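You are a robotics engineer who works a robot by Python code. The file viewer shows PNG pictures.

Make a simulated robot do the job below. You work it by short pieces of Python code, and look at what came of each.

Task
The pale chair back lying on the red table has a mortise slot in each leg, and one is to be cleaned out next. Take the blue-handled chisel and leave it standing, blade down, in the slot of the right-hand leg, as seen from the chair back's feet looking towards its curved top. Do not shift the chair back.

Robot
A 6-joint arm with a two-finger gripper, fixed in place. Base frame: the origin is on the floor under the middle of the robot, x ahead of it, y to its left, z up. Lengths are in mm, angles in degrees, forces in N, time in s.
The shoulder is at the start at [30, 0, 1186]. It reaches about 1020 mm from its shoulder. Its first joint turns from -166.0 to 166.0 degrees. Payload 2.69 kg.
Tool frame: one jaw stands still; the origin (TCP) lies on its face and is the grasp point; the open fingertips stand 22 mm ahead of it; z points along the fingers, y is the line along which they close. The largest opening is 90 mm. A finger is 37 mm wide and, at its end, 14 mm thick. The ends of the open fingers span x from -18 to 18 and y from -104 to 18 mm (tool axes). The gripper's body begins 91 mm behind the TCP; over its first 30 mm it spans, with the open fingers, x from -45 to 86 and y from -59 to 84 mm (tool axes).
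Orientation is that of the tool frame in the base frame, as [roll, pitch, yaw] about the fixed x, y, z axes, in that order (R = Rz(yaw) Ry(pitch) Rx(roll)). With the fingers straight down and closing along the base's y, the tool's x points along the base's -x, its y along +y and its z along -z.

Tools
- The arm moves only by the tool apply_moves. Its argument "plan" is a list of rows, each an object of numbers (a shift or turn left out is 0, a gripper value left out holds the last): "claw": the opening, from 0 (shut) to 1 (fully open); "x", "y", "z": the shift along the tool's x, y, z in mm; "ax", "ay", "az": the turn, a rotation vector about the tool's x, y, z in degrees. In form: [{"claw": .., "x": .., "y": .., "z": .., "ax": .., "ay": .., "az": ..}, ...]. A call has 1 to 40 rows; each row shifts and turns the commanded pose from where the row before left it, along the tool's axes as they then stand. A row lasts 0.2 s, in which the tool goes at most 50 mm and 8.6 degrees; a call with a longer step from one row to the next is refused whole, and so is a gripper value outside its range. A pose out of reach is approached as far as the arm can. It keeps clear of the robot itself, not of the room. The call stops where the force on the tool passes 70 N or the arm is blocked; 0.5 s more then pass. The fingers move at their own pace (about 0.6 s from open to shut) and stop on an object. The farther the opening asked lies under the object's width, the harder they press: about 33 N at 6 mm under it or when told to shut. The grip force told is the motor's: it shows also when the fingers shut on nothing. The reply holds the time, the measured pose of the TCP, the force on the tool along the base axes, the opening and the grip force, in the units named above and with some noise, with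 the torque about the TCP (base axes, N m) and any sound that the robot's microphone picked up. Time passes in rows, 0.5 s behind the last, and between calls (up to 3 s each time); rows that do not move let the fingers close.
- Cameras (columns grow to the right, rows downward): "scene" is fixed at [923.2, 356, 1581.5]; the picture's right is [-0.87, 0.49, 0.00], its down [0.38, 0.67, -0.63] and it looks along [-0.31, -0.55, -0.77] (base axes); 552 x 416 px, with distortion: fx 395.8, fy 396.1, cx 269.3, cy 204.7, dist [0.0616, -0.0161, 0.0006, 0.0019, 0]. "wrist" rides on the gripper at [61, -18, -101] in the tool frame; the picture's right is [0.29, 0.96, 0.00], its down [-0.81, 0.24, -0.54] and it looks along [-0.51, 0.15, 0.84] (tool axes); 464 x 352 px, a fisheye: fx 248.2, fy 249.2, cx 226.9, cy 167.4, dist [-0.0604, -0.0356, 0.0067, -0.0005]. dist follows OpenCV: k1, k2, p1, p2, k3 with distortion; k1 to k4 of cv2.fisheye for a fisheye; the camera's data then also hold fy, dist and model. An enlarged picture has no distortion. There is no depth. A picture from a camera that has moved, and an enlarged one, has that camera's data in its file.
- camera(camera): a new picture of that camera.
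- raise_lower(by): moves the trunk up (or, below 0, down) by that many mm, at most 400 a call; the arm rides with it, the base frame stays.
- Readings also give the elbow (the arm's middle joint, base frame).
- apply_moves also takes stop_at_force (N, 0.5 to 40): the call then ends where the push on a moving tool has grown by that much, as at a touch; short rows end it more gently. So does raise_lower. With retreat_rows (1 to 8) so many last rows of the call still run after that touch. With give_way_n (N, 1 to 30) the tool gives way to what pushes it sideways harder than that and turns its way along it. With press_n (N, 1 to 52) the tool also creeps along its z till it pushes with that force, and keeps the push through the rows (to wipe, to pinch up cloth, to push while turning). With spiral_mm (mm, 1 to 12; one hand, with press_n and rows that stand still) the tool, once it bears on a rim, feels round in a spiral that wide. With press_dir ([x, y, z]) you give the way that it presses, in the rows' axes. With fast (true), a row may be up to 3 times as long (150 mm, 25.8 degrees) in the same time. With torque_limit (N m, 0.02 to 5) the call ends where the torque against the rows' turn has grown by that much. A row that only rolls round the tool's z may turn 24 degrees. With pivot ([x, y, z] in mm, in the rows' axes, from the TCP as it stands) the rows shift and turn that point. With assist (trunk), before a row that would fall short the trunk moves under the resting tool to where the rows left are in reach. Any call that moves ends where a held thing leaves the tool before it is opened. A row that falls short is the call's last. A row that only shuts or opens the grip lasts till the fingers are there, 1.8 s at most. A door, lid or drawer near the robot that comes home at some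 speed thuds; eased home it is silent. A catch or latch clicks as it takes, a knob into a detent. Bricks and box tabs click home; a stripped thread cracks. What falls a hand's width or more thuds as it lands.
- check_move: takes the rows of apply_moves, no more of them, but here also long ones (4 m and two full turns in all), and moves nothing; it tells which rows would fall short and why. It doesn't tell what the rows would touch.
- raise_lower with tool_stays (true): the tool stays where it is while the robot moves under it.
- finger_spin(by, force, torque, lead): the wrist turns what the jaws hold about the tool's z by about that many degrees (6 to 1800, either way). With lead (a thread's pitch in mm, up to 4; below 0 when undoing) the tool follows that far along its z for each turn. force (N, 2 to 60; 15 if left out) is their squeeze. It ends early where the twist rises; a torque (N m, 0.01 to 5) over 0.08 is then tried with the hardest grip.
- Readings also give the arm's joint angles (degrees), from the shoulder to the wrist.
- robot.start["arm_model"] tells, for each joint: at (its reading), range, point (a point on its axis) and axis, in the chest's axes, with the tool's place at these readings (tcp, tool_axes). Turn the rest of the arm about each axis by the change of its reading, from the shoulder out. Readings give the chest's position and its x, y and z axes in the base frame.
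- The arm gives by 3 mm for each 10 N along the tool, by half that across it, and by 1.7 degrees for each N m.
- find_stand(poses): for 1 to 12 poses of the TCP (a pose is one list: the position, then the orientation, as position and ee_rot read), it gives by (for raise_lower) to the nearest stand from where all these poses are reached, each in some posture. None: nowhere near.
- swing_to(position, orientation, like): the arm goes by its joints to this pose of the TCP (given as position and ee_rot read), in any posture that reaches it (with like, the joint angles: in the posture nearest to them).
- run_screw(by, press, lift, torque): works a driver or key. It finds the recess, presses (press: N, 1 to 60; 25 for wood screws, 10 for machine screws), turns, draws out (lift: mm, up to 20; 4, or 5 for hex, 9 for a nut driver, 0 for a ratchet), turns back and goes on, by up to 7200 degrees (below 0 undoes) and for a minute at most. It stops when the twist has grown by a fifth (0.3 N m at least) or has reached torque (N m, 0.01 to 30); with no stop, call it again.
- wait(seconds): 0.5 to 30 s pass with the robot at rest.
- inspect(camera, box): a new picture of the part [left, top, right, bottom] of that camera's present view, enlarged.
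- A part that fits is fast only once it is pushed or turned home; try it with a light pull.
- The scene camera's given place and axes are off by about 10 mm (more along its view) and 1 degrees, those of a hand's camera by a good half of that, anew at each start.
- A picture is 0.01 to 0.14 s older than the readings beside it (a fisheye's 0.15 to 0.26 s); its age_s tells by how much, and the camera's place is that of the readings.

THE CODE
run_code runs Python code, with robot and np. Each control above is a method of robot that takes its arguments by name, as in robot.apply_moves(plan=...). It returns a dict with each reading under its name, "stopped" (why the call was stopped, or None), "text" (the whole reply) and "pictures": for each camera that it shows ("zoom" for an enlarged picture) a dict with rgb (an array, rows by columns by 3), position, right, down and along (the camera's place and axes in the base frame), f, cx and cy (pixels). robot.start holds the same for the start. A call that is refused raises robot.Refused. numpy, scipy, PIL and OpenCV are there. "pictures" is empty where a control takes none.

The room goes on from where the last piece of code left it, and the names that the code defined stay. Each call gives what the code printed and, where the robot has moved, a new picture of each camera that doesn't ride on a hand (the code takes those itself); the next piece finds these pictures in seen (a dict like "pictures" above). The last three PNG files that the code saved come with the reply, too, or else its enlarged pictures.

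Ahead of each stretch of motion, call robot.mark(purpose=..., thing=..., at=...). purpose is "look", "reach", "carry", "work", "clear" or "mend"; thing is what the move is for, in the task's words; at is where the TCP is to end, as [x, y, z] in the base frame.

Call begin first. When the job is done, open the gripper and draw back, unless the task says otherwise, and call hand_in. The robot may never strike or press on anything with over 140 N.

Request:
begin()

```text
The code runs in /workdir/runs/start0.
time_s: 0.0
position: [348.5, -361.6, 1092.7]
ee_rot: [-180.0, -0.1, -180.0]
force: [0.2, 1.2, 0.0]
ft_torque: [0.02, 0.01, -0.03]
width: 89.8
gripper_force: 0.2
joint angles: [48.7, 19.9, 0.0, 112.2, 0.0, 47.8, -48.7]
elbow: [143.9, -129.5, 1552.3]
trunk travel left (down, up): [-254.0, 286.0]
chest position: [2.8, -1.9, 1184.5]
chest axes: [[1.0, 0.0, -0.0019], [0.0, 1.0, 0.0017], [0.0019, -0.0017, 1.0]]
at 0 s; pictures: scene
```

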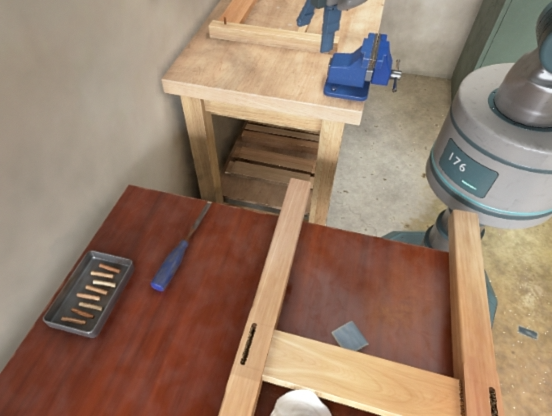

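```python
print(robot.start.keys())
for k,v in robot.start.items():
    if k!='pictures': print(k, v)
from PIL import Image
import cv2
s=robot.camera(camera='scene')
p=s['pictures']['scene']
print({k:v for k,v in p.items() if k!='rgb'})
Image.fromarray(p['rgb']).resize((1380,1040),Image.LANCZOS).save('scene0.png')
w=robot.camera(camera='wrist')['pictures']['wrist']
print({k:v for k,v in w.items() if k!='rgb'})
Image.fromarray(w['rgb']).resize((928,704),Image.LANCZOS).save('wrist0.png')
```

```text
dict_keys(['stopped', 'text', 'time_s', 'position', 'ee_rot', 'force', 'ft_torque', 'width', 'gripper_force', 'joint angles', 'elbow', 'trunk travel left (down, up)', 'chest position', 'chest axes', 'pictures', 'arm_model'])
stopped None
text time_s: 0.0
position: [348.5, -361.6, 1092.7]
ee_rot: [-180.0, -0.1, -180.0]
force: [0.2, 1.2, 0.0]
ft_torque: [0.02, 0.01, -0.03]
width: 89.8
gripper_force: 0.2
joint angles: [48.7, 19.9, 0.0, 112.2, 0.0, 47.8, -48.7]
elbow: [143.9, -129.5, 1552.3]
trunk travel left (down, up): [-254.0, 286.0]
chest position: [2.8, -1.9, 1184.5]
chest axes: [[1.0, 0.0, -0.0019], [0.0, 1.0, 0.0017], [0.0019, -0.0017, 1.0]]
time_s 0.0
position [348.5, -361.6, 1092.7]
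ee_rot [-180.0, -0.1, -180.0]
force [0.2, 1.2, 0.0]
ft_torque [0.02, 0.01, -0.03]
width 89.8
gripper_force 0.2
joint angles [48.7, 19.9, 0.0, 112.2, 0.0, 47.8, -48.7]
elbow [143.9, -129.5, 1552.3]
trunk travel left (down, up) [-254.0, 286.0]
chest position [2.8, -1.9, 1184.5]
chest axes [[1.0, 0.0, -0.0019], [0.0, 1.0, 0.0017], [0.0019, -0.0017, 1.0]]
arm_model {'at': [48.67, 19.87, 0.0, 112.22, 0.0, 47.85, -48.68], 'range': [[-164.0, 164.0], [-84.0, 118.0], [0.0, 0.0], [2.0, 147.0], [-164.0, 164.0], [-115.0, 115.0], [-172.0, 172.0]], 'point': [[28.1, 1.8, -172.4], [27.7, 2.1, 0.7], [54.8, -28.8, 115.3], [142.6, -128.7, 369.2], [218.9, -215.5, 318.5], [344.0, -357.7, 148.4], [344.2, -357.9, 78.4]], 'axis': [[0.0019, -0.0017, -1.0], [0.751, 0.6603, 0.0003], [0.0, 0.0, 0.0], [0.751, 0.6603, 0.0003], [0.4913, -0.5585, -0.6684], [0.751, 0.6603, 0.0003], [0.0027, -0.0026, -1.0]], 'slides': [False, False, False, False, False, False, False], 'tcp': [344.7, -358.3, -89.6], 'tool_axes': [[-1.0, 0.0, -0.0027], [0.0, 1.0, -0.0026], [0.0027, -0.0026, -1.0]]}
{'position': array([ 923.2,  356. , 1581.5]), 'right': array([-0.8705,  0.4922,  0.    ]), 'down': array([ 0.381 ,  0.6739, -0.6329]), 'along': array([-0.3115, -0.551 , -0.7742]), 'f': 395.8, 'cx': 269.3, 'cy': 204.7, 'fy': 396.1, 'dist': array([ 0.0616, -0.0161,  0.0006,  0.0019,  0.    ]), 'model': 'radial', 'age_s': 0.109}
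{'position': array([ 287.7, -381. , 1192. ]), 'right': array([-0.2875,  0.9578,  0.0015]), 'down': array([0.8082, 0.2417, 0.5371]), 'along': array([ 0.514 ,  0.1556, -0.8435]), 'f': 248.2, 'cx': 226.9, 'cy': 167.4, 'fy': 249.2, 'dist': array([-0.0604, -0.0356,  0.0067, -0.0005]), 'model': 'fisheye', 'age_s': 0.193}
at 0 s; pictures: scene0.png, wrist0.png
```

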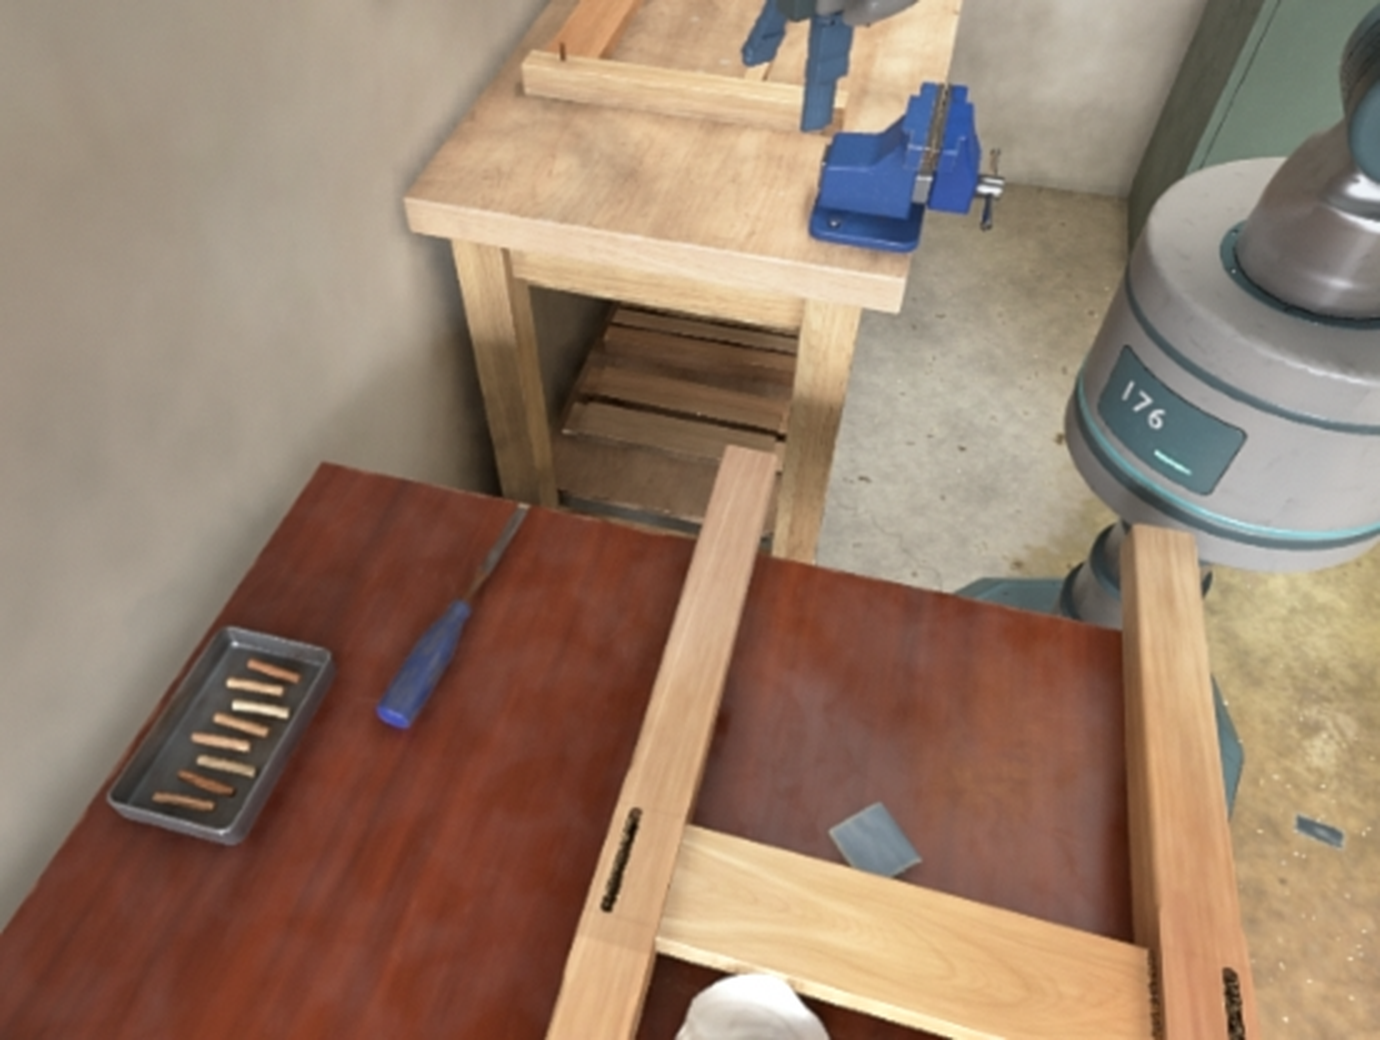

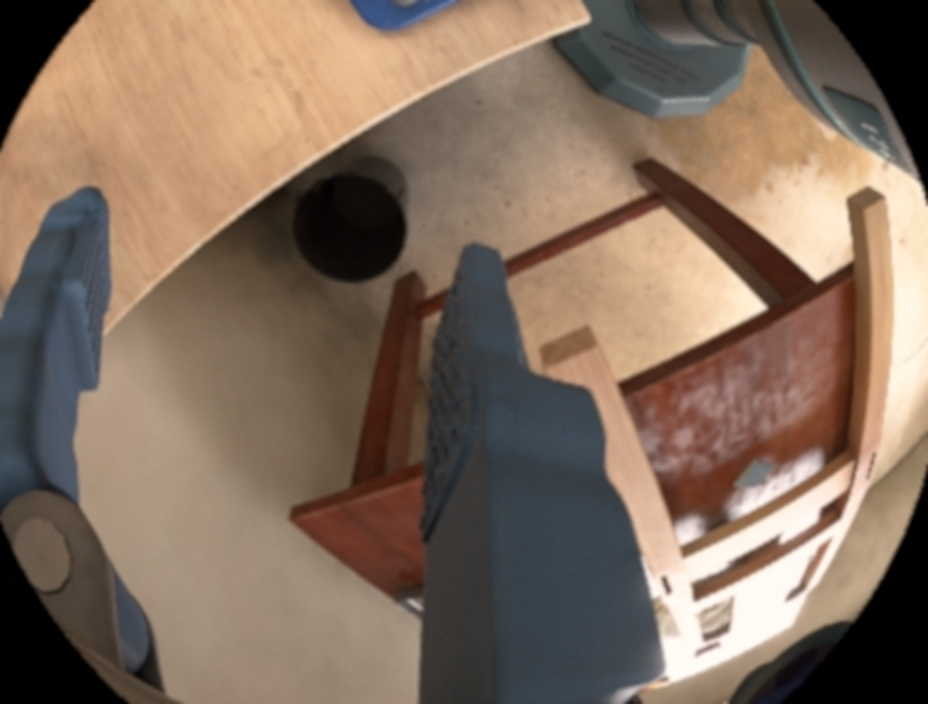

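```python
def zoom(cam,box,name):
    r=robot.inspect(camera=cam,box=box)
    z=r['pictures']['zoom']
    Image.fromarray(z['rgb']).save(name)
    print(name,z['rgb'].shape,{k:v for k,v in z.items() if k!='rgb'})
    return z
z1=zoom('scene',[130,190,240,300],'z1.png')
z2=zoom('scene',[215,310,285,380],'z2.png')
z3=zoom('wrist',[250,140,464,352],'z3.png')
```

```text
z1.png (417, 552, 3) {'position': array([ 923.2,  356. , 1581.5]), 'right': array([-0.8705,  0.4922,  0.    ]), 'down': array([ 0.381 ,  0.6739, -0.6329]), 'along': array([-0.3115, -0.551 , -0.7742]), 'f': 1507.7, 'cx': 595.5, 'cy': 55.9, 'age_s': 0.109}
z2.png (417, 552, 3) {'position': array([ 923.2,  356. , 1581.5]), 'right': array([-0.8705,  0.4922,  0.    ]), 'down': array([ 0.381 ,  0.6739, -0.6329]), 'along': array([-0.3115, -0.551 , -0.7742]), 'f': 2414.8, 'cx': 393.3, 'cy': -638.9, 'age_s': 0.109}
z3.png (464, 464, 3) {'position': array([ 287.7, -381. , 1192. ]), 'right': array([-0.2875,  0.9578,  0.0015]), 'down': array([0.8082, 0.2417, 0.5371]), 'along': array([ 0.514 ,  0.1556, -0.8435]), 'f': 196.8, 'cx': 41.8, 'cy': 41.8, 'age_s': 0.193}
at 0 s; pictures: z1.png, z2.png, z3.png
```

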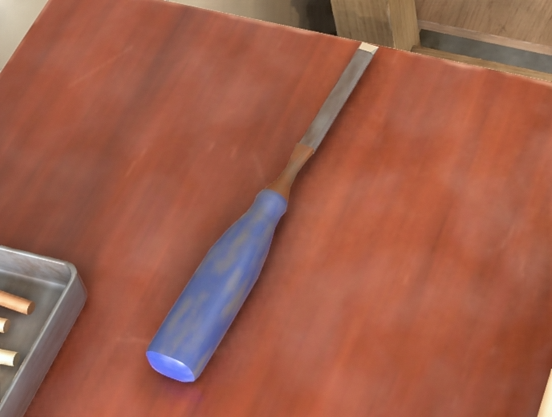

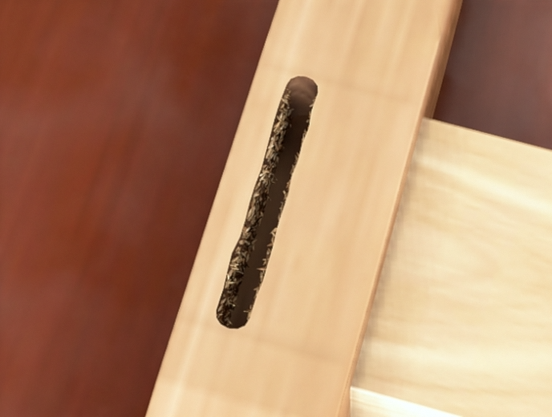

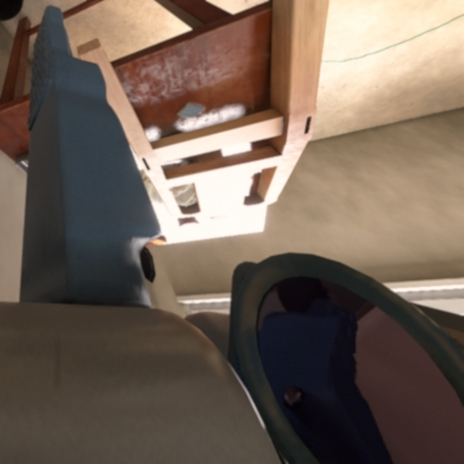

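```python
from scipy.spatial.transform import Rotation as Rot
def ray(c,u,v):
    fy=c.get('fy',c['f'])
    K=np.array([[c['f'],0,c['cx']],[0,fy,c['cy']],[0,0,1.]])
    pt=np.array([[[u,v]]],float)
    if c.get('model')=='fisheye': x,y=cv2.fisheye.undistortPoints(pt,K,np.array(c['dist'],float))[0,0]
    elif c.get('model')=='radial': x,y=cv2.undistortPoints(pt,K,np.array(c['dist'],float))[0,0]
    else: x,y=(u-c['cx'])/c['f'],(v-c['cy'])/fy
    d=x*c['right']+y*c['down']+c['along']
    return np.array(c['position'],float),d/np.linalg.norm(d)
def atz(c,u,v,z):
    o,d=ray(c,u,v); return o+d*(z-o[2])/d[2]
def tri(*rs):
    A=np.zeros((3,3));b=np.zeros(3)
    for o,d in rs:
        M=np.eye(3)-np.outer(d,d);A+=M;b+=M@o
    X=np.linalg.solve(A,b)
    return X.round(1),[round(float(np.linalg.norm(np.cross(X-o,d))),1) for o,d in rs]
def proj(c,X):
    d=np.array(X,float)-c['position']
    q=np.array([d@c['right'],d@c['down'],d@c['along']])
    fy=c.get('fy',c['f'])
    K=np.array([[c['f'],0,c['cx']],[0,fy,c['cy']],[0,0,1.]])
    if c.get('model')=='fisheye':
        return cv2.fisheye.projectPoints(q.reshape(1,1,3),np.zeros(3),np.zeros(3),K,np.array(c['dist'],float))[0][0,0]
    D=np.array(c['dist'],float) if c.get('model')=='radial' else np.zeros(5)
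    return cv2.projectPoints(q.reshape(1,1,3),np.zeros(3),np.zeros(3),K,D)[0][0,0]
S0=p;W0=w
print('table corner',tri(ray(S0,322/2.5,462/2.5),ray(W0,291/2,517/2)))
print('slot R',tri(ray(S0,622/2.5,860/2.5),ray(W0,666/2,584/2)))
print('slot L',tri(ray(S0,1233/2.5,1020/2.5),ray(W0,871/2,466/2)))
print('scrap',tri(ray(S0,875/2.5,840/2.5),ray(W0,755/2,472/2)))
print('foot R',tri(ray(S0,726/2.5,447/2.5),ray(W0,544/2,367/2)),tri(ray(S0,777/2.5,455/2.5),ray(W0,598/2,344/2)))
print('foot L',tri(ray(S0,1133/2.5,524/2.5),ray(W0,860/2,207/2)),tri(ray(S0,1194/2.5,533/2.5),ray(W0,885/2,200/2)))
z4=zoom('wrist',[255,150,325,205],'z4.png')
z5=zoom('wrist',[300,240,400,352],'z5.png')
z6=zoom('wrist',[130,225,220,315],'z6.png')
```

```text
table corner (array([ 897.2, -444.7,  792.7]), [3.8, 3.8])
slot R (array([824.9, 117.6, 875.7]), [5.0, 5.0])
slot L (array([528.7, 394.4, 881.1]), [9.2, 9.2])
scrap (array([630.2, 177.7, 804.5]), [7.6, 7.6])
foot R (array([ 525.1, -226.4,  825.6]), [5.3, 5.3]) (array([ 485.7, -189. ,  828.4]), [5.9, 5.9])
foot L (array([234.5,  51.1, 828.4]), [7.3, 7.3]) (array([200.7,  89.3, 836.4]), [7.3, 7.3])
z4.png (464, 464, 3) {'position': array([ 287.7, -381. , 1192. ]), 'right': array([-0.2875,  0.9578,  0.0015]), 'down': array([0.8082, 0.2417, 0.5371]), 'along': array([ 0.514 ,  0.1556, -0.8435]), 'f': 1482.7, 'cx': -168.7, 'cy': 166.6, 'age_s': 0.193}
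z5.png (464, 464, 3) {'position': array([ 287.7, -381. , 1192. ]), 'right': array([-0.2875,  0.9578,  0.0015]), 'down': array([0.8082, 0.2417, 0.5371]), 'along': array([ 0.514 ,  0.1556, -0.8435]), 'f': 253.4, 'cx': -79.6, 'cy': -79.6, 'age_s': 0.193}
z6.png (464, 464, 3) {'position': array([ 287.7, -381. , 1192. ]), 'right': array([-0.2875,  0.9578,  0.0015]), 'down': array([0.8082, 0.2417, 0.5371]), 'along': array([ 0.514 ,  0.1556, -0.8435]), 'f': 878.8, 'cx': 465.6, 'cy': -207.6, 'age_s': 0.193}
at 0 s; pictures: z4.png, z5.png, z6.png
```

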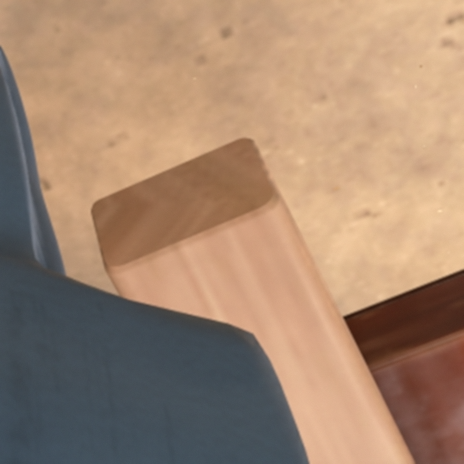

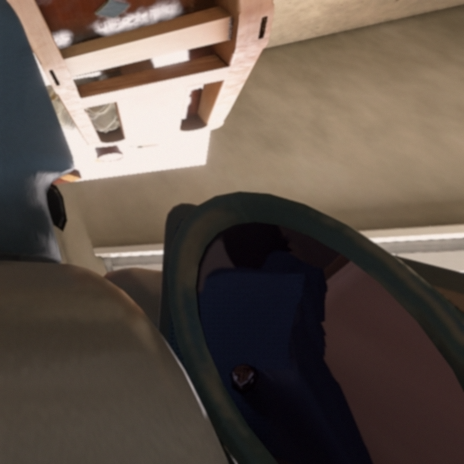

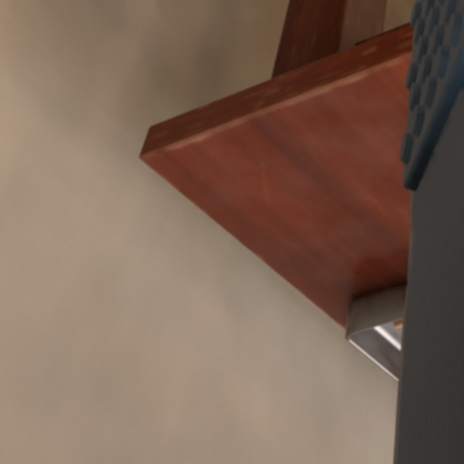

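```python
for zt in (790,800):
    print(zt)
    for n,(u,v,h) in dict(tipL=(362,43,3),tipR=(378,47,3),bladeL=(300,143,8),bladeR=(315,151,8),ferr=(272,198,12),hwL=(210,252,12),hwR=(259,276,12),buttL=(146,354,12),buttR=(195,380,12),butt=(170,366,12)).items():
        print(n,atz(z1,u,v,zt+h).round(1))
for n,(u,v) in dict(a=(304,76),b=(230,328),l=(262,175),r=(291,182),el=(216,160),er=(404,210)).items():
    print(n,atz(z2,u,v,875).round(1))
z7=zoom('scene',[180,195,225,245],'z7.png')
z8=zoom('scene',[140,235,200,298],'z8.png')
z9=zoom('scene',[280,0,370,60],'z9.png')
```

```text
790
tipL [ 738.6 -293.2  793. ]
tipR [ 730.6 -284.6  793. ]
bladeL [ 808.3 -232.1  798. ]
bladeR [ 802.4 -221.5  798. ]
ferr [ 840.2 -198.4  802. ]
hwL [ 887.4 -180.2  802. ]
hwR [ 867.8 -149.9  802. ]
buttL [ 943.4 -133.3  802. ]
buttR [ 924.6 -103.8  802. ]
butt [ 934.  -119.2  802. ]
800
tipL [ 741. -285.  803.]
tipR [ 733.1 -276.5  803. ]
bladeL [ 809.8 -224.6  808. ]
bladeR [ 803.9 -214.1  808. ]
ferr [ 841.2 -191.3  812. ]
hwL [ 887.8 -173.3  812. ]
hwR [ 868.5 -143.5  812. ]
buttL [ 943.2 -127.   812. ]
buttR [924.6 -97.9 812. ]
butt [ 933.9 -113.1  812. ]
a [800.9  84.4 875. ]
b [854.4 139.8 875. ]
l [826.1 105.2 875. ]
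r [819.6 111.2 875. ]
el [835.9  94.4 875. ]
er [794.6 134.9 875. ]
z7.png (417, 552, 3) {'position': array([ 923.2,  356. , 1581.5]), 'right': array([-0.8705,  0.4922,  0.    ]), 'down': array([ 0.381 ,  0.6739, -0.6329]), 'along': array([-0.3115, -0.551 , -0.7742]), 'f': 3303.9, 'cx': 832.6, 'cy': 81.1, 'age_s': 0.109}
z8.png (417, 552, 3) {'position': array([ 923.2,  356. , 1581.5]), 'right': array([-0.8705,  0.4922,  0.    ]), 'down': array([ 0.381 ,  0.6739, -0.6329]), 'along': array([-0.3115, -0.551 , -0.7742]), 'f': 2631.2, 'cx': 933.0, 'cy': -199.9, 'age_s': 0.109}
z9.png (417, 552, 3) {'position': array([ 923.2,  356. , 1581.5]), 'right': array([-0.8705,  0.4922,  0.    ]), 'down': array([ 0.381 ,  0.6739, -0.6329]), 'along': array([-0.3115, -0.551 , -0.7742]), 'f': 2453.9, 'cx': -64.4, 'cy': 1276.9, 'age_s': 0.109}
at 0 s; pictures: z7.png, z8.png, z9.png
```

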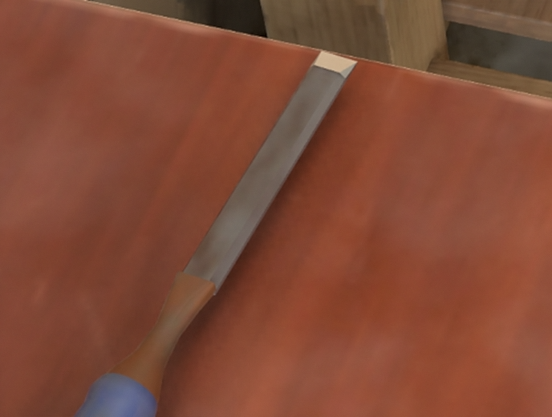

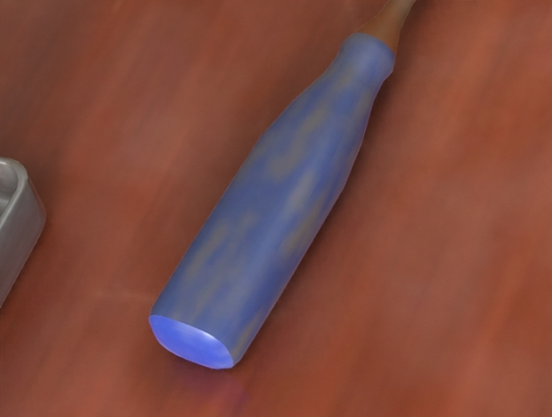

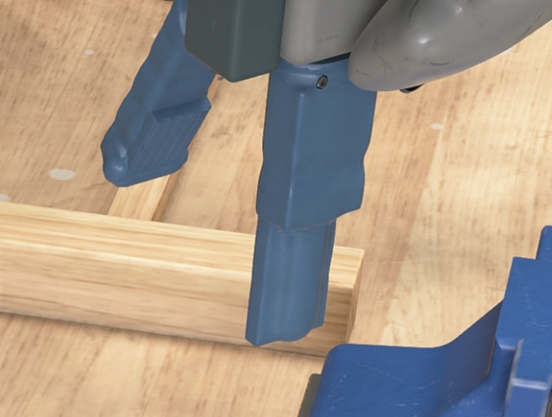

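```python
def pose(r):
    return np.array(r['position'],float),Rot.from_euler('xyz',r['ee_rot'],degrees=True).as_matrix()
P0,R0=pose(robot.start)
im=z9['rgb'].copy()
im=cv2.resize(im,None,fx=2,fy=2,interpolation=cv2.INTER_CUBIC)
for (y0,y1) in ((0,14),(-104,-90)):
    for zz in (22,0):
        pts=[proj(z9,P0+R0@np.array(q))*2 for q in ((-18,y0,zz),(18,y0,zz),(18,y1,zz),(-18,y1,zz))]
        cv2.polylines(im,[np.int32(pts)],True,(255,0,0) if zz else (255,255,0),1)
Image.fromarray(im).save('a.png')
za=zoom('wrist',[190,105,310,285],'b.png')
zb=zoom('wrist',[0,80,90,260],'c.png')
```

```text
b.png (464, 464, 3) {'position': array([ 287.7, -381. , 1192. ]), 'right': array([-0.2875,  0.9578,  0.0015]), 'down': array([0.8082, 0.2417, 0.5371]), 'along': array([ 0.514 ,  0.1556, -0.8435]), 'f': 565.5, 'cx': 168.2, 'cy': 152.4, 'age_s': 0.193}
c.png (464, 464, 3) {'position': array([ 287.7, -381. , 1192. ]), 'right': array([-0.2875,  0.9578,  0.0015]), 'down': array([0.8082, 0.2417, 0.5371]), 'along': array([ 0.514 ,  0.1556, -0.8435]), 'f': 162.1, 'cx': 347.4, 'cy': 116.3, 'age_s': 0.193}
at 0 s; pictures: a.png, b.png, c.png
```

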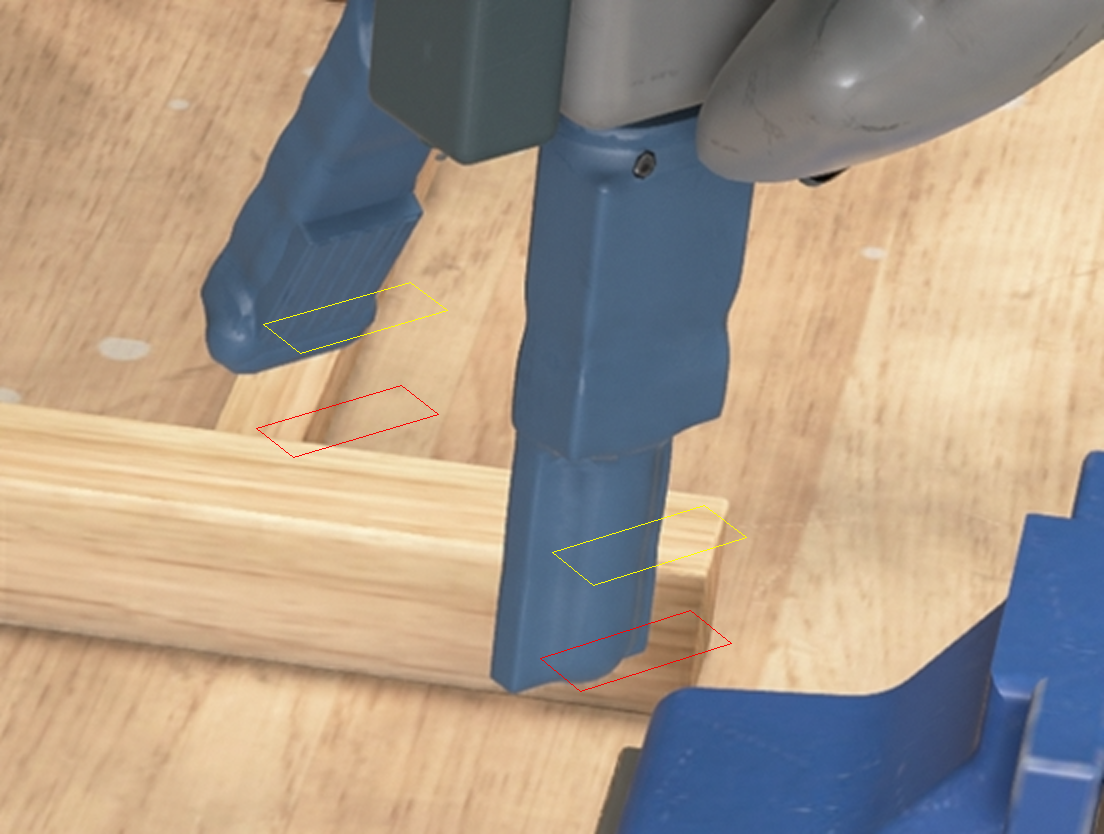

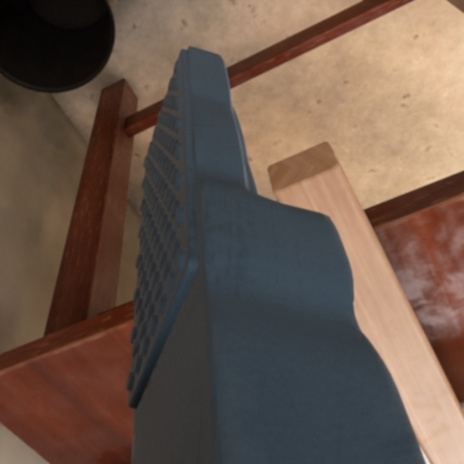

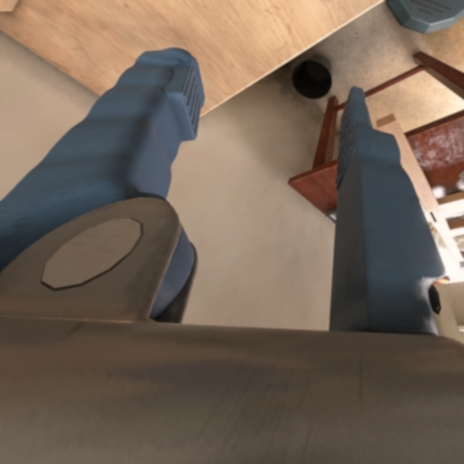

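```python
a=np.array([0.757,0.654,0]);a/=np.linalg.norm(a);pp=np.array([a[1],-a[0],0]);Z=np.array([0,0,1.])
B=atz(z8,191,342,807)
for u,v in [(149,318),(157,315),(185,321),(212,335),(228,350),(234,364),(222,369),(200,366),(178,356),(160,343),(152,330)]:
    o,d=ray(z8,u,v);X=o+d*((B-o)@a)/(d@a);print((u,v),round((X-B)@pp,1),round((X-B)[2],1))
def grasp_R(al,be):
    al,be=np.radians([al,be])
    dn=-Z*np.cos(be)+pp*np.sin(be)
    z=dn*np.cos(al)+a*np.sin(al)
    x=-a*np.cos(al)+dn*np.sin(al)
    return np.column_stack([x,np.cross(z,x),z])
def P6(P,R): return [float(v) for v in list(P)+list(Rot.from_matrix(R).as_euler('xyz',degrees=True))]
tip=np.array([726,-282,0.])
for al,be in [(10,5),(13,5),(16,5),(19,5),(22,5),(20,0),(24,0),(28,0),(10,8),(13,8),(16,8)]:
    R=grasp_R(al,be)
    T=tip+a*195-pp*19.5+Z*803-R[:,2]*22
    r=robot.find_stand(poses=[P6(T,R)])
    Wc=T-R[:,2]*238
    print(al,be,T.round(),np.hypot(Wc[0]-30,Wc[1]).round(1),Wc[2].round(),r['text'])
zc=zoom('scene',[255,330,375,416],'a.png')
zd=zoom('scene',[400,50,552,260],'b.png')
ze=zoom('wrist',[330,255,420,335],'c.png')
```

```text
(149, 318) 13.5 7.7
(157, 315) 9.4 12.4
(185, 321) -1.6 15.3
(212, 335) -10.5 11.5
(228, 350) -14.5 3.9
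(234, 364) -14.5 -5.8
(222, 369) -8.2 -13.4
(200, 366) 0.9 -17.3
(178, 356) 8.7 -15.4
(160, 343) 14.0 -9.7
(152, 330) 14.8 -1.2
10 5 [ 857. -141.  825.] 796.8 1058.0 by: None
13 5 [ 856. -142.  824.] 788.8 1055.0 by: None
16 5 [ 855. -142.  824.] 781.1 1052.0 by: None
19 5 [ 854. -143.  824.] 773.7 1048.0 by: None
22 5 [ 853. -144.  823.] 766.7 1043.0 by: None
20 0 [ 855. -145.  824.] 788.7 1047.0 by: None
24 0 [ 854. -146.  823.] 779.3 1041.0 by: None
28 0 [ 853. -147.  822.] 770.4 1033.0 by: None
10 8 [ 856. -140.  824.] 786.3 1057.0 by: None
13 8 [ 855. -141.  824.] 778.4 1054.0 by: None
16 8 [ 854. -142.  824.] 770.7 1050.0 by: None
a.png (417, 552, 3) {'position': array([ 923.2,  356. , 1581.5]), 'right': array([-0.8705,  0.4922,  0.    ]), 'down': array([ 0.381 ,  0.6739, -0.6329]), 'along': array([-0.3115, -0.551 , -0.7742]), 'f': 1840.9, 'cx': 66.4, 'cy': -554.6, 'age_s': 0.109}
b.png (417, 552, 3) {'position': array([ 923.2,  356. , 1581.5]), 'right': array([-0.8705,  0.4922,  0.    ]), 'down': array([ 0.381 ,  0.6739, -0.6329]), 'along': array([-0.3115, -0.551 , -0.7742]), 'f': 797.4, 'cx': -5.0, 'cy': 306.9, 'age_s': 0.109}
c.png (464, 464, 3) {'position': array([ 287.7, -381. , 1192. ]), 'right': array([-0.2875,  0.9578,  0.0015]), 'down': array([0.8082, 0.2417, 0.5371]), 'along': array([ 0.514 ,  0.1556, -0.8435]), 'f': 266.2, 'cx': -107.0, 'cy': -107.0, 'age_s': 0.193}
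at 0 s; pictures: scene, a.png, b.png, c.png
```

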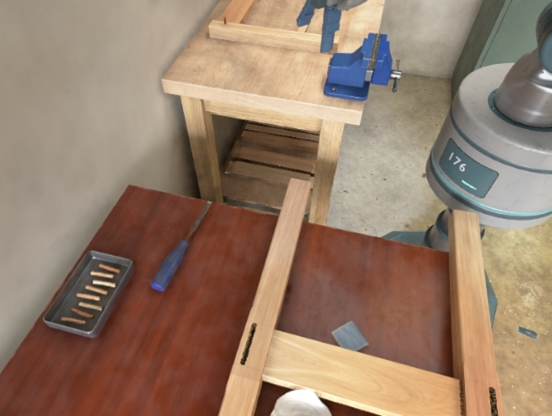

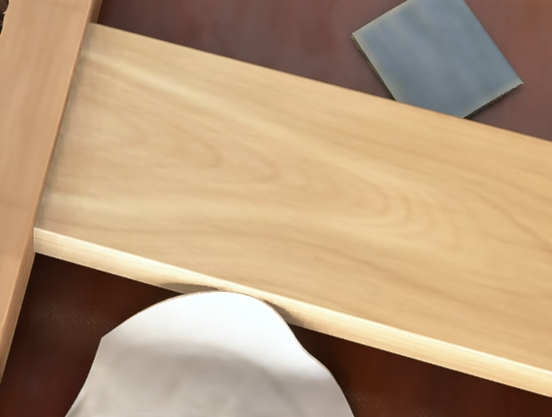

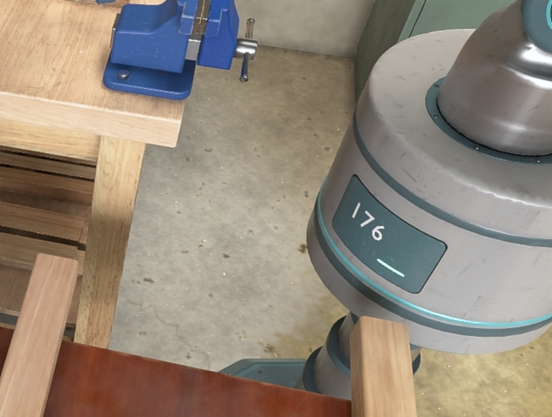

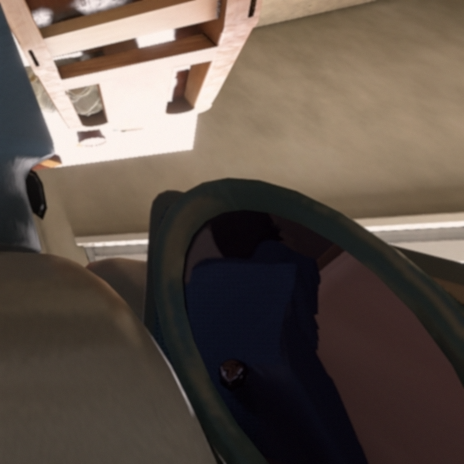

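```python
def rows_to(P,R,P1,R1,claw=None):
    d=R.T@(P1-P);rv=Rot.from_matrix(R.T@R1).as_rotvec(degrees=True)
    r=dict(x=d[0],y=d[1],z=d[2],ax=rv[0],ay=rv[1],az=rv[2])
    if claw is not None:r['claw']=claw
    return {k:float(v) for k,v in r.items()}
for al,be in [(16,8),(20,10),(25,10),(30,10),(35,10),(10,20),(15,20),(20,20),(25,20),(0,30),(10,30),(35,0),(40,0),(45,0),(50,0)]:
    R=grasp_R(al,be)
    T=tip+a*195-pp*19.5+Z*803-R[:,2]*22
    r=robot.find_stand(poses=[P6(T,R)])
    Wc=T-R[:,2]*238
    print(al,be,T.round(),np.hypot(Wc[0]-30,Wc[1]).round(1),Wc[2].round(),r['text'])
for al,be in [(16,5),(20,10),(20,20)]:
    R=grasp_R(al,be)
    T=tip+a*195-pp*19.5+Z*803-R[:,2]*22
    print(al,be,robot.check_move(plan=[rows_to(P0,R0,T+Z*80,R),rows_to(T+Z*80,R,T,R)])['text'])
```

```text
16 8 [ 854. -142.  824.] 770.7 1050.0 by: None
20 10 [ 853. -142.  823.] 754.2 1044.0 by: None
25 10 [ 852. -143.  823.] 743.2 1035.0 by: None
30 10 [ 850. -144.  822.] 733.3 1025.0 by: -100.0
35 10 [ 849. -146.  821.] 724.7 1013.0 by: -100.0
10 20 [ 853. -137.  823.] 746.5 1044.0 by: None
15 20 [ 852. -138.  823.] 733.4 1039.0 by: -100.0
20 20 [ 850. -139.  822.] 721.6 1033.0 by: -100.0
25 20 [ 849. -141.  822.] 711.1 1024.0 by: -100.0
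0 30 [ 854. -131.  822.] 747.0 1028.0 by: None
10 30 [ 851. -134.  822.] 716.6 1025.0 by: -100.0
35 0 [ 851. -148.  821.] 756.1 1016.0 by: None
40 0 [ 850. -149.  820.] 747.1 1002.0 by: None
45 0 [ 849. -150.  819.] 738.9 987.0 by: -200.0
50 0 [ 848. -151.  817.] 731.7 970.0 by: -200.0
16 5 would fall short: row 2 (row 2: the arm is stretched; short by 29.0 mm and 0.0 degrees; the last pose is in reach with the trunk moved by -50.0 mm; with assist the robot looks for a place from which the rows are in reach)
20 10 every row is in reach
20 20 every row is in reach
at 0 s; pictures: scene
```

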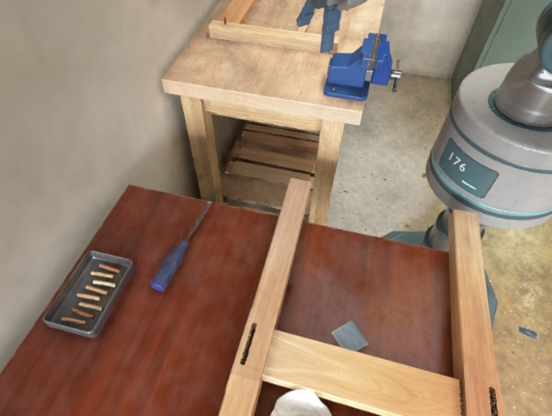

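```python
for al,be in [(16,8),(13,10),(16,10),(10,12),(13,12),(7,15),(10,15),(13,15),(5,18),(8,18),(0,20),(5,20),(0,24)]:
    R=grasp_R(al,be)
    T=tip+a*195-pp*19.5+Z*803-R[:,2]*22
    Wc=T-R[:,2]*238
    print(al,be,np.linalg.norm(Wc-[30,0,1186]).round(1),np.hypot(Wc[0]-30,Wc[1]).round(1),robot.check_move(plan=[rows_to(P0,R0,T+Z*80,R),rows_to(T+Z*80,R,T,R)])['text'])
AM=robot.start['arm_model']
def fk(q,chest=np.array([2.8,-1.9,1184.5]),CA=np.array(robot.start['chest axes']).T):
    Rm=np.eye(3);t=np.zeros(3);pts=[]
    for i in range(7):
        ax=np.array(AM['axis'][i]);pt=np.array(AM['point'][i])
        pts.append(chest+CA@(Rm@pt+t))
        if np.linalg.norm(ax)<.5: continue
        Ri=Rot.from_rotvec(ax/np.linalg.norm(ax)*np.radians(q[i]-AM['at'][i])).as_matrix()
        t=Rm@(pt-Ri@pt)+t;Rm=Rm@Ri
    return chest+CA@(Rm@np.array(AM['tcp'])+t),CA@Rm@np.array(AM['tool_axes']).T,pts
from scipy.optimize import least_squares
def ik(P,R,q0,chest=np.array([2.8,-1.9,1184.5])):
    def f(q):
        p_,r_,_=fk(q,chest)
        return np.r_[p_-P,5*Rot.from_matrix(r_.T@R).as_rotvec(degrees=True),0.001*(q-q0)]
    s=least_squares(f,np.array(q0,float));return s.x,np.linalg.norm(s.fun[:6])
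print(fk(robot.start['joint angles'])[:2])
# trunk radius
for u,v in [(371,72),(345,140),(309,225),(307,245)]:
    o,d=ray(zd,u,v);t=-(o[:2]@d[:2])/(d[:2]@d[:2]);X=o+d*t;print(X.round(),np.hypot(*X[:2]).round())
```

```text
16 8 782.5 770.7 every row is in reach
13 10 783.0 771.5 every row is in reach
16 10 776.0 763.8 every row is in reach
10 12 784.0 772.7 every row is in reach
13 12 776.6 764.7 every row is in reach
7 15 782.6 771.0 every row is in reach
10 15 774.7 762.7 every row is in reach
13 15 767.3 754.7 every row is in reach
5 18 779.2 767.1 every row is in reach
8 18 770.9 758.5 every row is in reach
0 20 788.4 776.1 every row is in reach
5 20 773.5 760.8 every row is in reach
0 24 777.7 764.0 every row is in reach
(array([ 347.35236611, -360.45402813, 1093.49141217]), array([[-1.00000464e+00,  1.70126236e-04,  1.26023526e-03],
       [ 1.78580402e-04,  1.00000380e+00, -1.42496243e-03],
       [-1.26048394e-03, -1.42474245e-03, -1.00000847e+00]]))
[  97. -156.  999.] 184.0
[  95. -154.  894.] 181.0
[  94. -154.  734.] 180.0
[  89. -147.  694.] 172.0
at 0 s; pictures: scene
```

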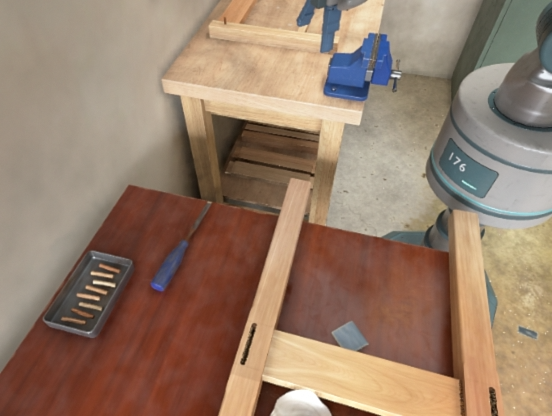

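```python
Rg=grasp_R(13,13)
Tg=tip+a*195-pp*19.5+Z*803-Rg[:,2]*22
q0=np.array(robot.start['joint angles'])
from scipy.spatial.transform import Slerp
def slerp(Ra,Rb,t): return Ra@Rot.from_rotvec(Rot.from_matrix(Ra.T@Rb).as_rotvec()*t).as_matrix()
qg,e=ik(Tg,Rg,[10,80,0,40,0,50,-50]);print(qg.round(),e)
slot=np.array([820,115,875.]);s=np.array([0.695,0.719,0]);n=np.array([s[1],-s[0],0])
# chisel frame: columns (toward tip, blade width, third)
Cg=np.column_stack([-a,pp,np.cross(-a,pp)])
tip3=tip+Z*811
for sg in (1,-1):
    Cf=np.column_stack([-Z,sg*s,np.cross(-Z,sg*s)])
    M=Cf@Cg.T;Rf=M@Rg;Tf=slot-Z*30+M@(Tg-tip3)
    print(sg,Tf.round(),Rf.round(2),'wrist',(Tf-238*Rf[:,2]).round())
    if Rf[:,2]@n>0:
        q=qg.copy()
        for t in np.linspace(0,1,11):
            Pt=(Tg+Z*100-Rg[:,2]*30)*(1-t)+(Tf+Z*80)*t
            q,e=ik(Pt,slerp(Rg,Rf,t),q);print(q.round(),round(e,1))
        q,e=ik(Tf,Rf,q);print(q.round(),e,fk(q)[2][3].round())
        Pl=Tg+Z*100-Rg[:,2]*30
        print(robot.check_move(plan=[rows_to(P0,R0,Pl,Rg),rows_to(Pl,Rg,Tf+Z*80,Rf),rows_to(Tf+Z*80,Rf,Tf,Rf)])['text'])
camR=R0.T@np.column_stack([W0['right'],W0['down'],W0['along']]);camP=R0.T@(W0['position']-P0)
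def wcam(P,R):
    c=dict(W0);A=R@camR;c.update(position=P+R@camP,right=A[:,0],down=A[:,1],along=A[:,2]);return c
Tpre=Tg-Rg[:,2]*90
for t in (0.4,0.55,0.7,0.85,1):
    P=P0*(1-t)+Tpre*t+Z*60*np.sin(np.pi*t);c=wcam(P,slerp(R0,Rg,t))
    print(t,P.round(),[proj(c,X).round() for X in (tip3,tip3+a*135,tip3+a*260,slot)])
print(tri(ray(S0,905/2.5,280/2.5),ray(W0,590/2,20/2)))
```

```text
[ 10.  85.  -0.  31.   3.  46. -54.] 9.196120206730708e-06
1 [ 812.   89. 1035.] [[-0.12 -0.84 -0.53]
 [ 0.19 -0.54  0.82]
 [-0.97  0.    0.22]] wrist [ 939. -106.  982.]
-1 [ 828.  141. 1035.] [[ 0.12  0.84  0.53]
 [-0.19  0.54 -0.82]
 [-0.97  0.    0.22]] wrist [701. 336. 982.]
[ 10.  69.   0.  45.   3.  48. -54.] 0.0
[  8.  61.   0.  62.  -1.  29. -43.] 0.0
[  4.  56.   0.  74. -21.  14. -14.] 0.0
[  0.  53.   0.  82. -92.  12.  65.] 0.0
[  -4.   52.    0.   86. -119.   24.  101.] 0.0
[  -9.   53.    0.   87. -121.   37.  113.] 0.0
[ -13.   56.    0.   85. -119.   49.  119.] 0.0
[ -18.   59.    0.   80. -114.   61.  123.] 0.0
[ -21.   64.    0.   72. -110.   72.  125.] 0.0
[ -24.   71.    0.   60. -106.   82.  125.] 0.0
[ -27.   80.    0.   40. -104.   91.  121.] 0.0
[ -27.   92.    0.   27. -104.   91.  120.] 2.872333976210691e-05 [ 391.  181. 1128.]
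every row is in reach
0.4 [ 539. -272. 1076.] [array([179., 141.]), array([195., 197.]), array([206., 234.]), array([305., 268.])]
0.55 [ 611. -238. 1051.] [array([180.,  94.]), array([189., 165.]), array([196., 212.]), array([303., 263.])]
0.7 [ 683. -205. 1013.] [array([190.,  39.]), array([188., 130.]), array([190., 190.]), array([308., 263.])]
0.85 [ 754. -171.  964.] [array([217., -25.]), array([196.,  89.]), array([187., 170.]), array([319., 273.])]
1 [ 826. -138.  909.] [array([273., -87.]), array([224.,  32.]), array([190., 149.]), array([340., 295.])]
(array([ 235.8, -311.5,  873.9]), [7.2, 7.2])
at 0 s; pictures: scene
```

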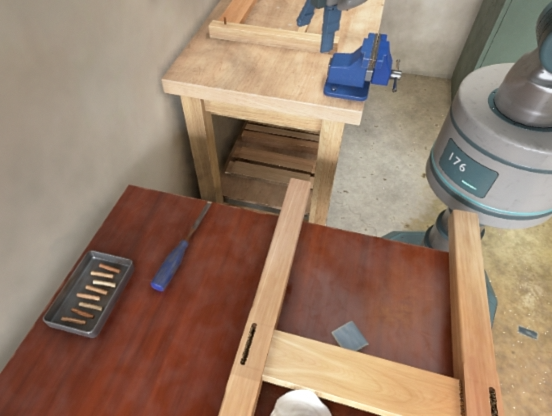

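```python
state={'r':robot.start}
def now():
    r=robot.camera(camera='scene');return r
def path_rows(P,R,fn,N,claw=None,ease=True,claw0=None):
    rows=[];Pc,Rc=P,R
    for i in range(1,N+1):
        t=i/N
        if ease:t=0.35*t+0.65*(t*t*(3-2*t))
        Pn,Rn=fn(t)
        rows.append(rows_to(Pc,Rc,Pn,Rn,claw));Pc,Rc=Pn,Rn
    return rows
def go(P1,R1,N=None,claw=None,via=None,vmax=40,frm=None,**kw):
    P,R=frm if frm is not None else pose(state['r'])
    P1=np.array(P1,float)
    if via is None: fn=lambda t:(P*(1-t)+P1*t,slerp(R,R1,t))
    else: fn=lambda t:(P*(1-t)**2+2*t*(1-t)*np.array(via)+P1*t*t,slerp(R,R1,t))
    for N_ in range(N or 1,41):
        rows=path_rows(P,R,fn,N_,claw)
        if max(np.linalg.norm([r['x'],r['y'],r['z']]) for r in rows)<=vmax and max(np.linalg.norm([r['ax'],r['ay'],r['az']]) for r in rows)<=7.5:break
    r=robot.apply_moves(plan=rows,**kw);state['r']=r;state['cmd']=(P1,R1);print(r['text']);return r
def shot(cam,name=None,k=2):
    c=robot.camera(camera=cam)['pictures'][cam]
    if name:Image.fromarray(c['rgb']).resize((c['rgb'].shape[1]*k,c['rgb'].shape[0]*k),Image.LANCZOS).save(name)
    return c
P1=np.array([705,-190,1100.])
robot.mark(purpose='reach',thing='blue-handled chisel',at=[float(v) for v in Tg])
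r=go(P1,Rg,claw=0.62)
W1=shot('wrist','a.png');P1m,R1m=pose(r)
```

```text
time_s: 4.0
position: [701.7, -190.7, 1103.8]
ee_rot: [-166.7, 12.7, -136.3]
force: [-0.4, 0.1, 0.2]
ft_torque: [0.01, -0.06, -0.01]
width: 55.7
gripper_force: 0.1
joint angles: [17.3, 37.3, 0.0, 82.7, 6.6, 42.1, -63.8]
elbow: [293.4, -81.4, 1486.3]
joints allow a turn about the tool's z of: [230.0, -110.0]
trunk travel left (down, up): [-254.0, 286.0]
chest position: [4.5, -1.4, 1186.0]
chest axes: [[1.0, 0.0, -0.0034], [0.0, 1.0, 0.0009], [0.0034, -0.0009, 1.0]]
at 4 s; pictures: scene, a.png
```

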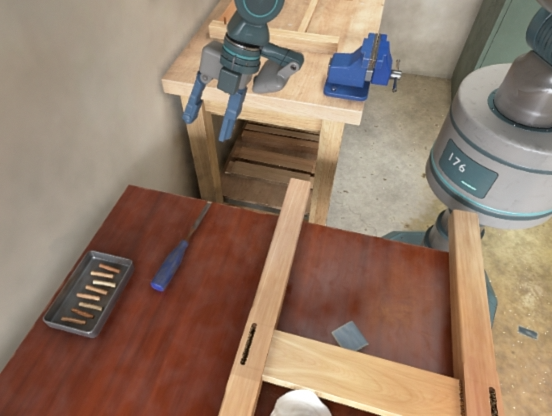

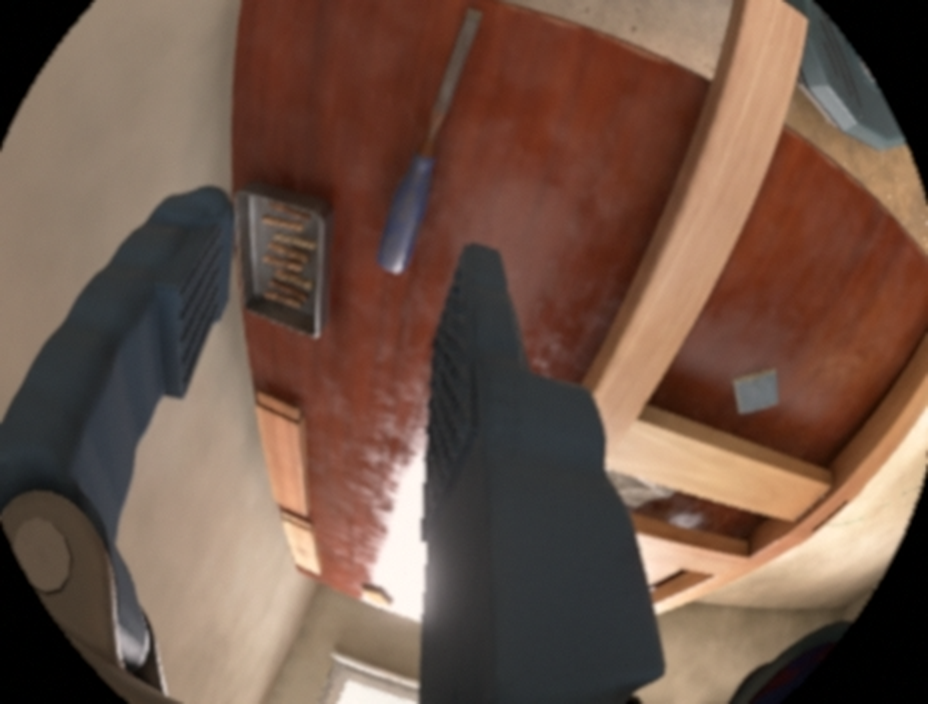

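```python
S1=shot('scene')
h1=zoom('scene',[170,0,320,150],'a.png')
h1b=zoom('scene',[175,85,250,148],'b.png')
w1c=zoom('wrist',[160,0,280,145],'c.png')
im=cv2.resize(h1['rgb'],None,fx=2,fy=2,interpolation=cv2.INTER_CUBIC)
def line(im,c,A,B,col,k=2):
    cv2.line(im,tuple(np.int32(proj(c,A)*k)),tuple(np.int32(proj(c,B)*k)),col,1)
tp=lambda q:P1m+R1m@np.array(q,float)
for zz in (-91,-121):
    cs=[(-45,-59,zz),(86,-59,zz),(86,84,zz),(-45,84,zz)]
    for i in range(4):line(im,h1,tp(cs[i]),tp(cs[(i+1)%4]),(255,0,0))
line(im,h1,tp((0,0,22)),tp((0,0,-238)),(255,255,0))
Image.fromarray(im).save('a.png')
```

```text
a.png (417, 552, 3) {'position': array([ 923.2,  356. , 1581.5]), 'right': array([-0.8705,  0.4922,  0.    ]), 'down': array([ 0.381 ,  0.6739, -0.6329]), 'along': array([-0.3115, -0.551 , -0.7742]), 'f': 1121.1, 'cx': 344.5, 'cy': 571.4, 'age_s': 0.126}
b.png (417, 552, 3) {'position': array([ 923.2,  356. , 1581.5]), 'right': array([-0.8705,  0.4922,  0.    ]), 'down': array([ 0.381 ,  0.6739, -0.6329]), 'along': array([-0.3115, -0.551 , -0.7742]), 'f': 2641.4, 'cx': 654.0, 'cy': 794.1, 'age_s': 0.126}
c.png (464, 464, 3) {'position': array([ 640.4, -242.1, 1189.6]), 'right': array([-0.8112,  0.5136, -0.2792]), 'down': array([0.2463, 0.7334, 0.6337]), 'along': array([ 0.5303,  0.4453, -0.7215]), 'f': 588.5, 'cx': 254.6, 'cy': 517.0, 'age_s': 0.177}
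at 4 s; pictures: b.png, c.png, a.png
```

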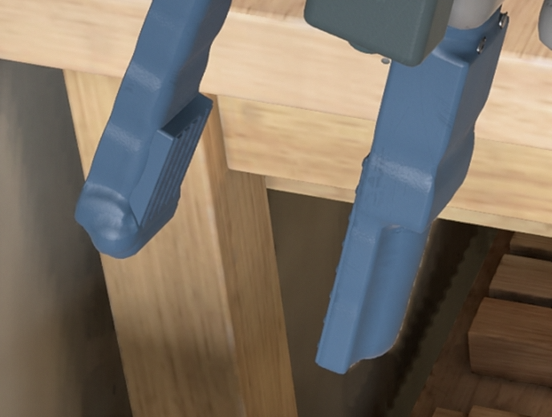

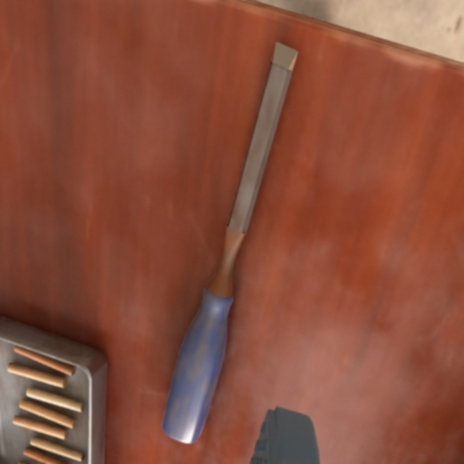

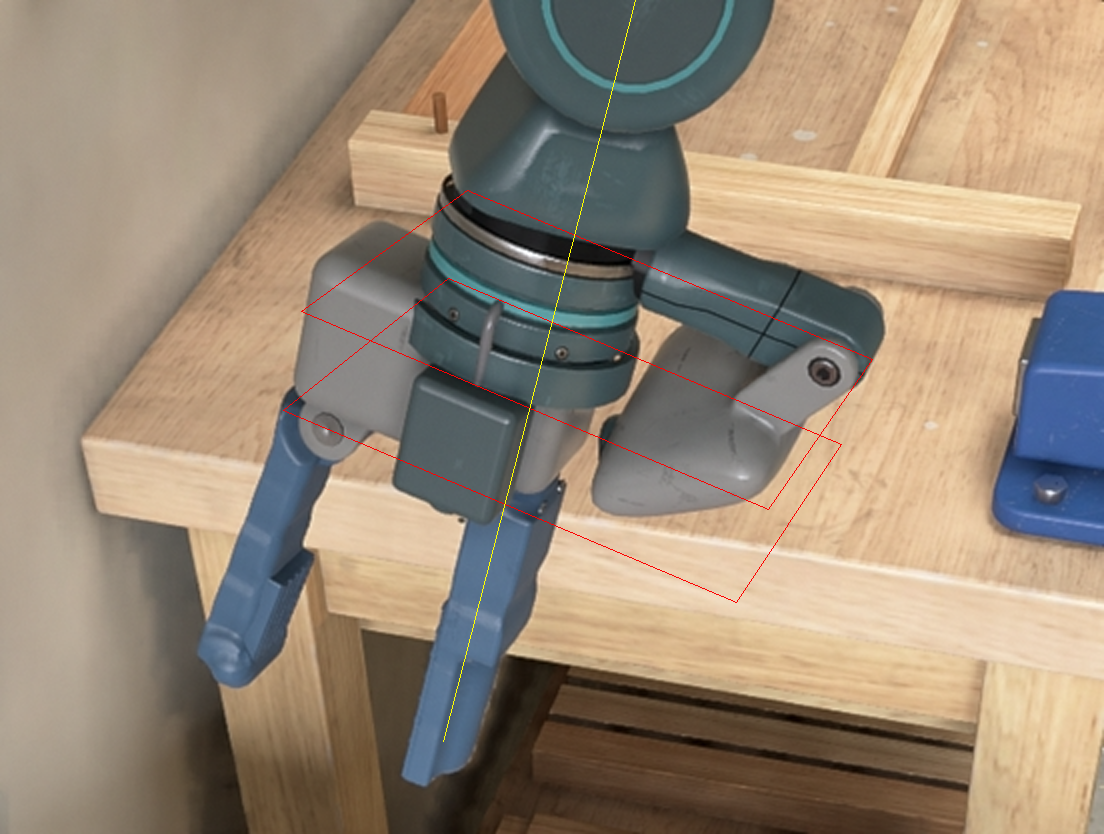

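```python
def zq(cam,box):
    return robot.inspect(camera=cam,box=box)['pictures']['zoom']
def grid(c,k=2,step=50):
    im=cv2.resize(c['rgb'],None,fx=k,fy=k,interpolation=cv2.INTER_CUBIC)
    H,W=c['rgb'].shape[:2]
    for u in range(0,W,step):
        for v in range(0,H,step):
            cv2.drawMarker(im,(int((u+.5)*k),int((v+.5)*k)),(0,255,0),cv2.MARKER_CROSS,7,1)
        cv2.putText(im,str(u),(u*k+2,12),0,0.4,(0,255,0),1)
    for v in range(step,H,step):cv2.putText(im,str(v),(2,v*k-3),0,0.4,(0,255,0),1)
    return im
def save(c,name):Image.fromarray(c['rgb'] if isinstance(c,dict) else c).save(name)
w1s=zq('wrist',[305,170,425,270]);save(w1s,'a.png')
w1t=zq('wrist',[110,85,175,175]);save(w1t,'b.png')
st=zq('scene',[35,245,140,342]);save(st,'c.png')
```

```text
at 4 s; pictures: a.png, b.png, c.png
```

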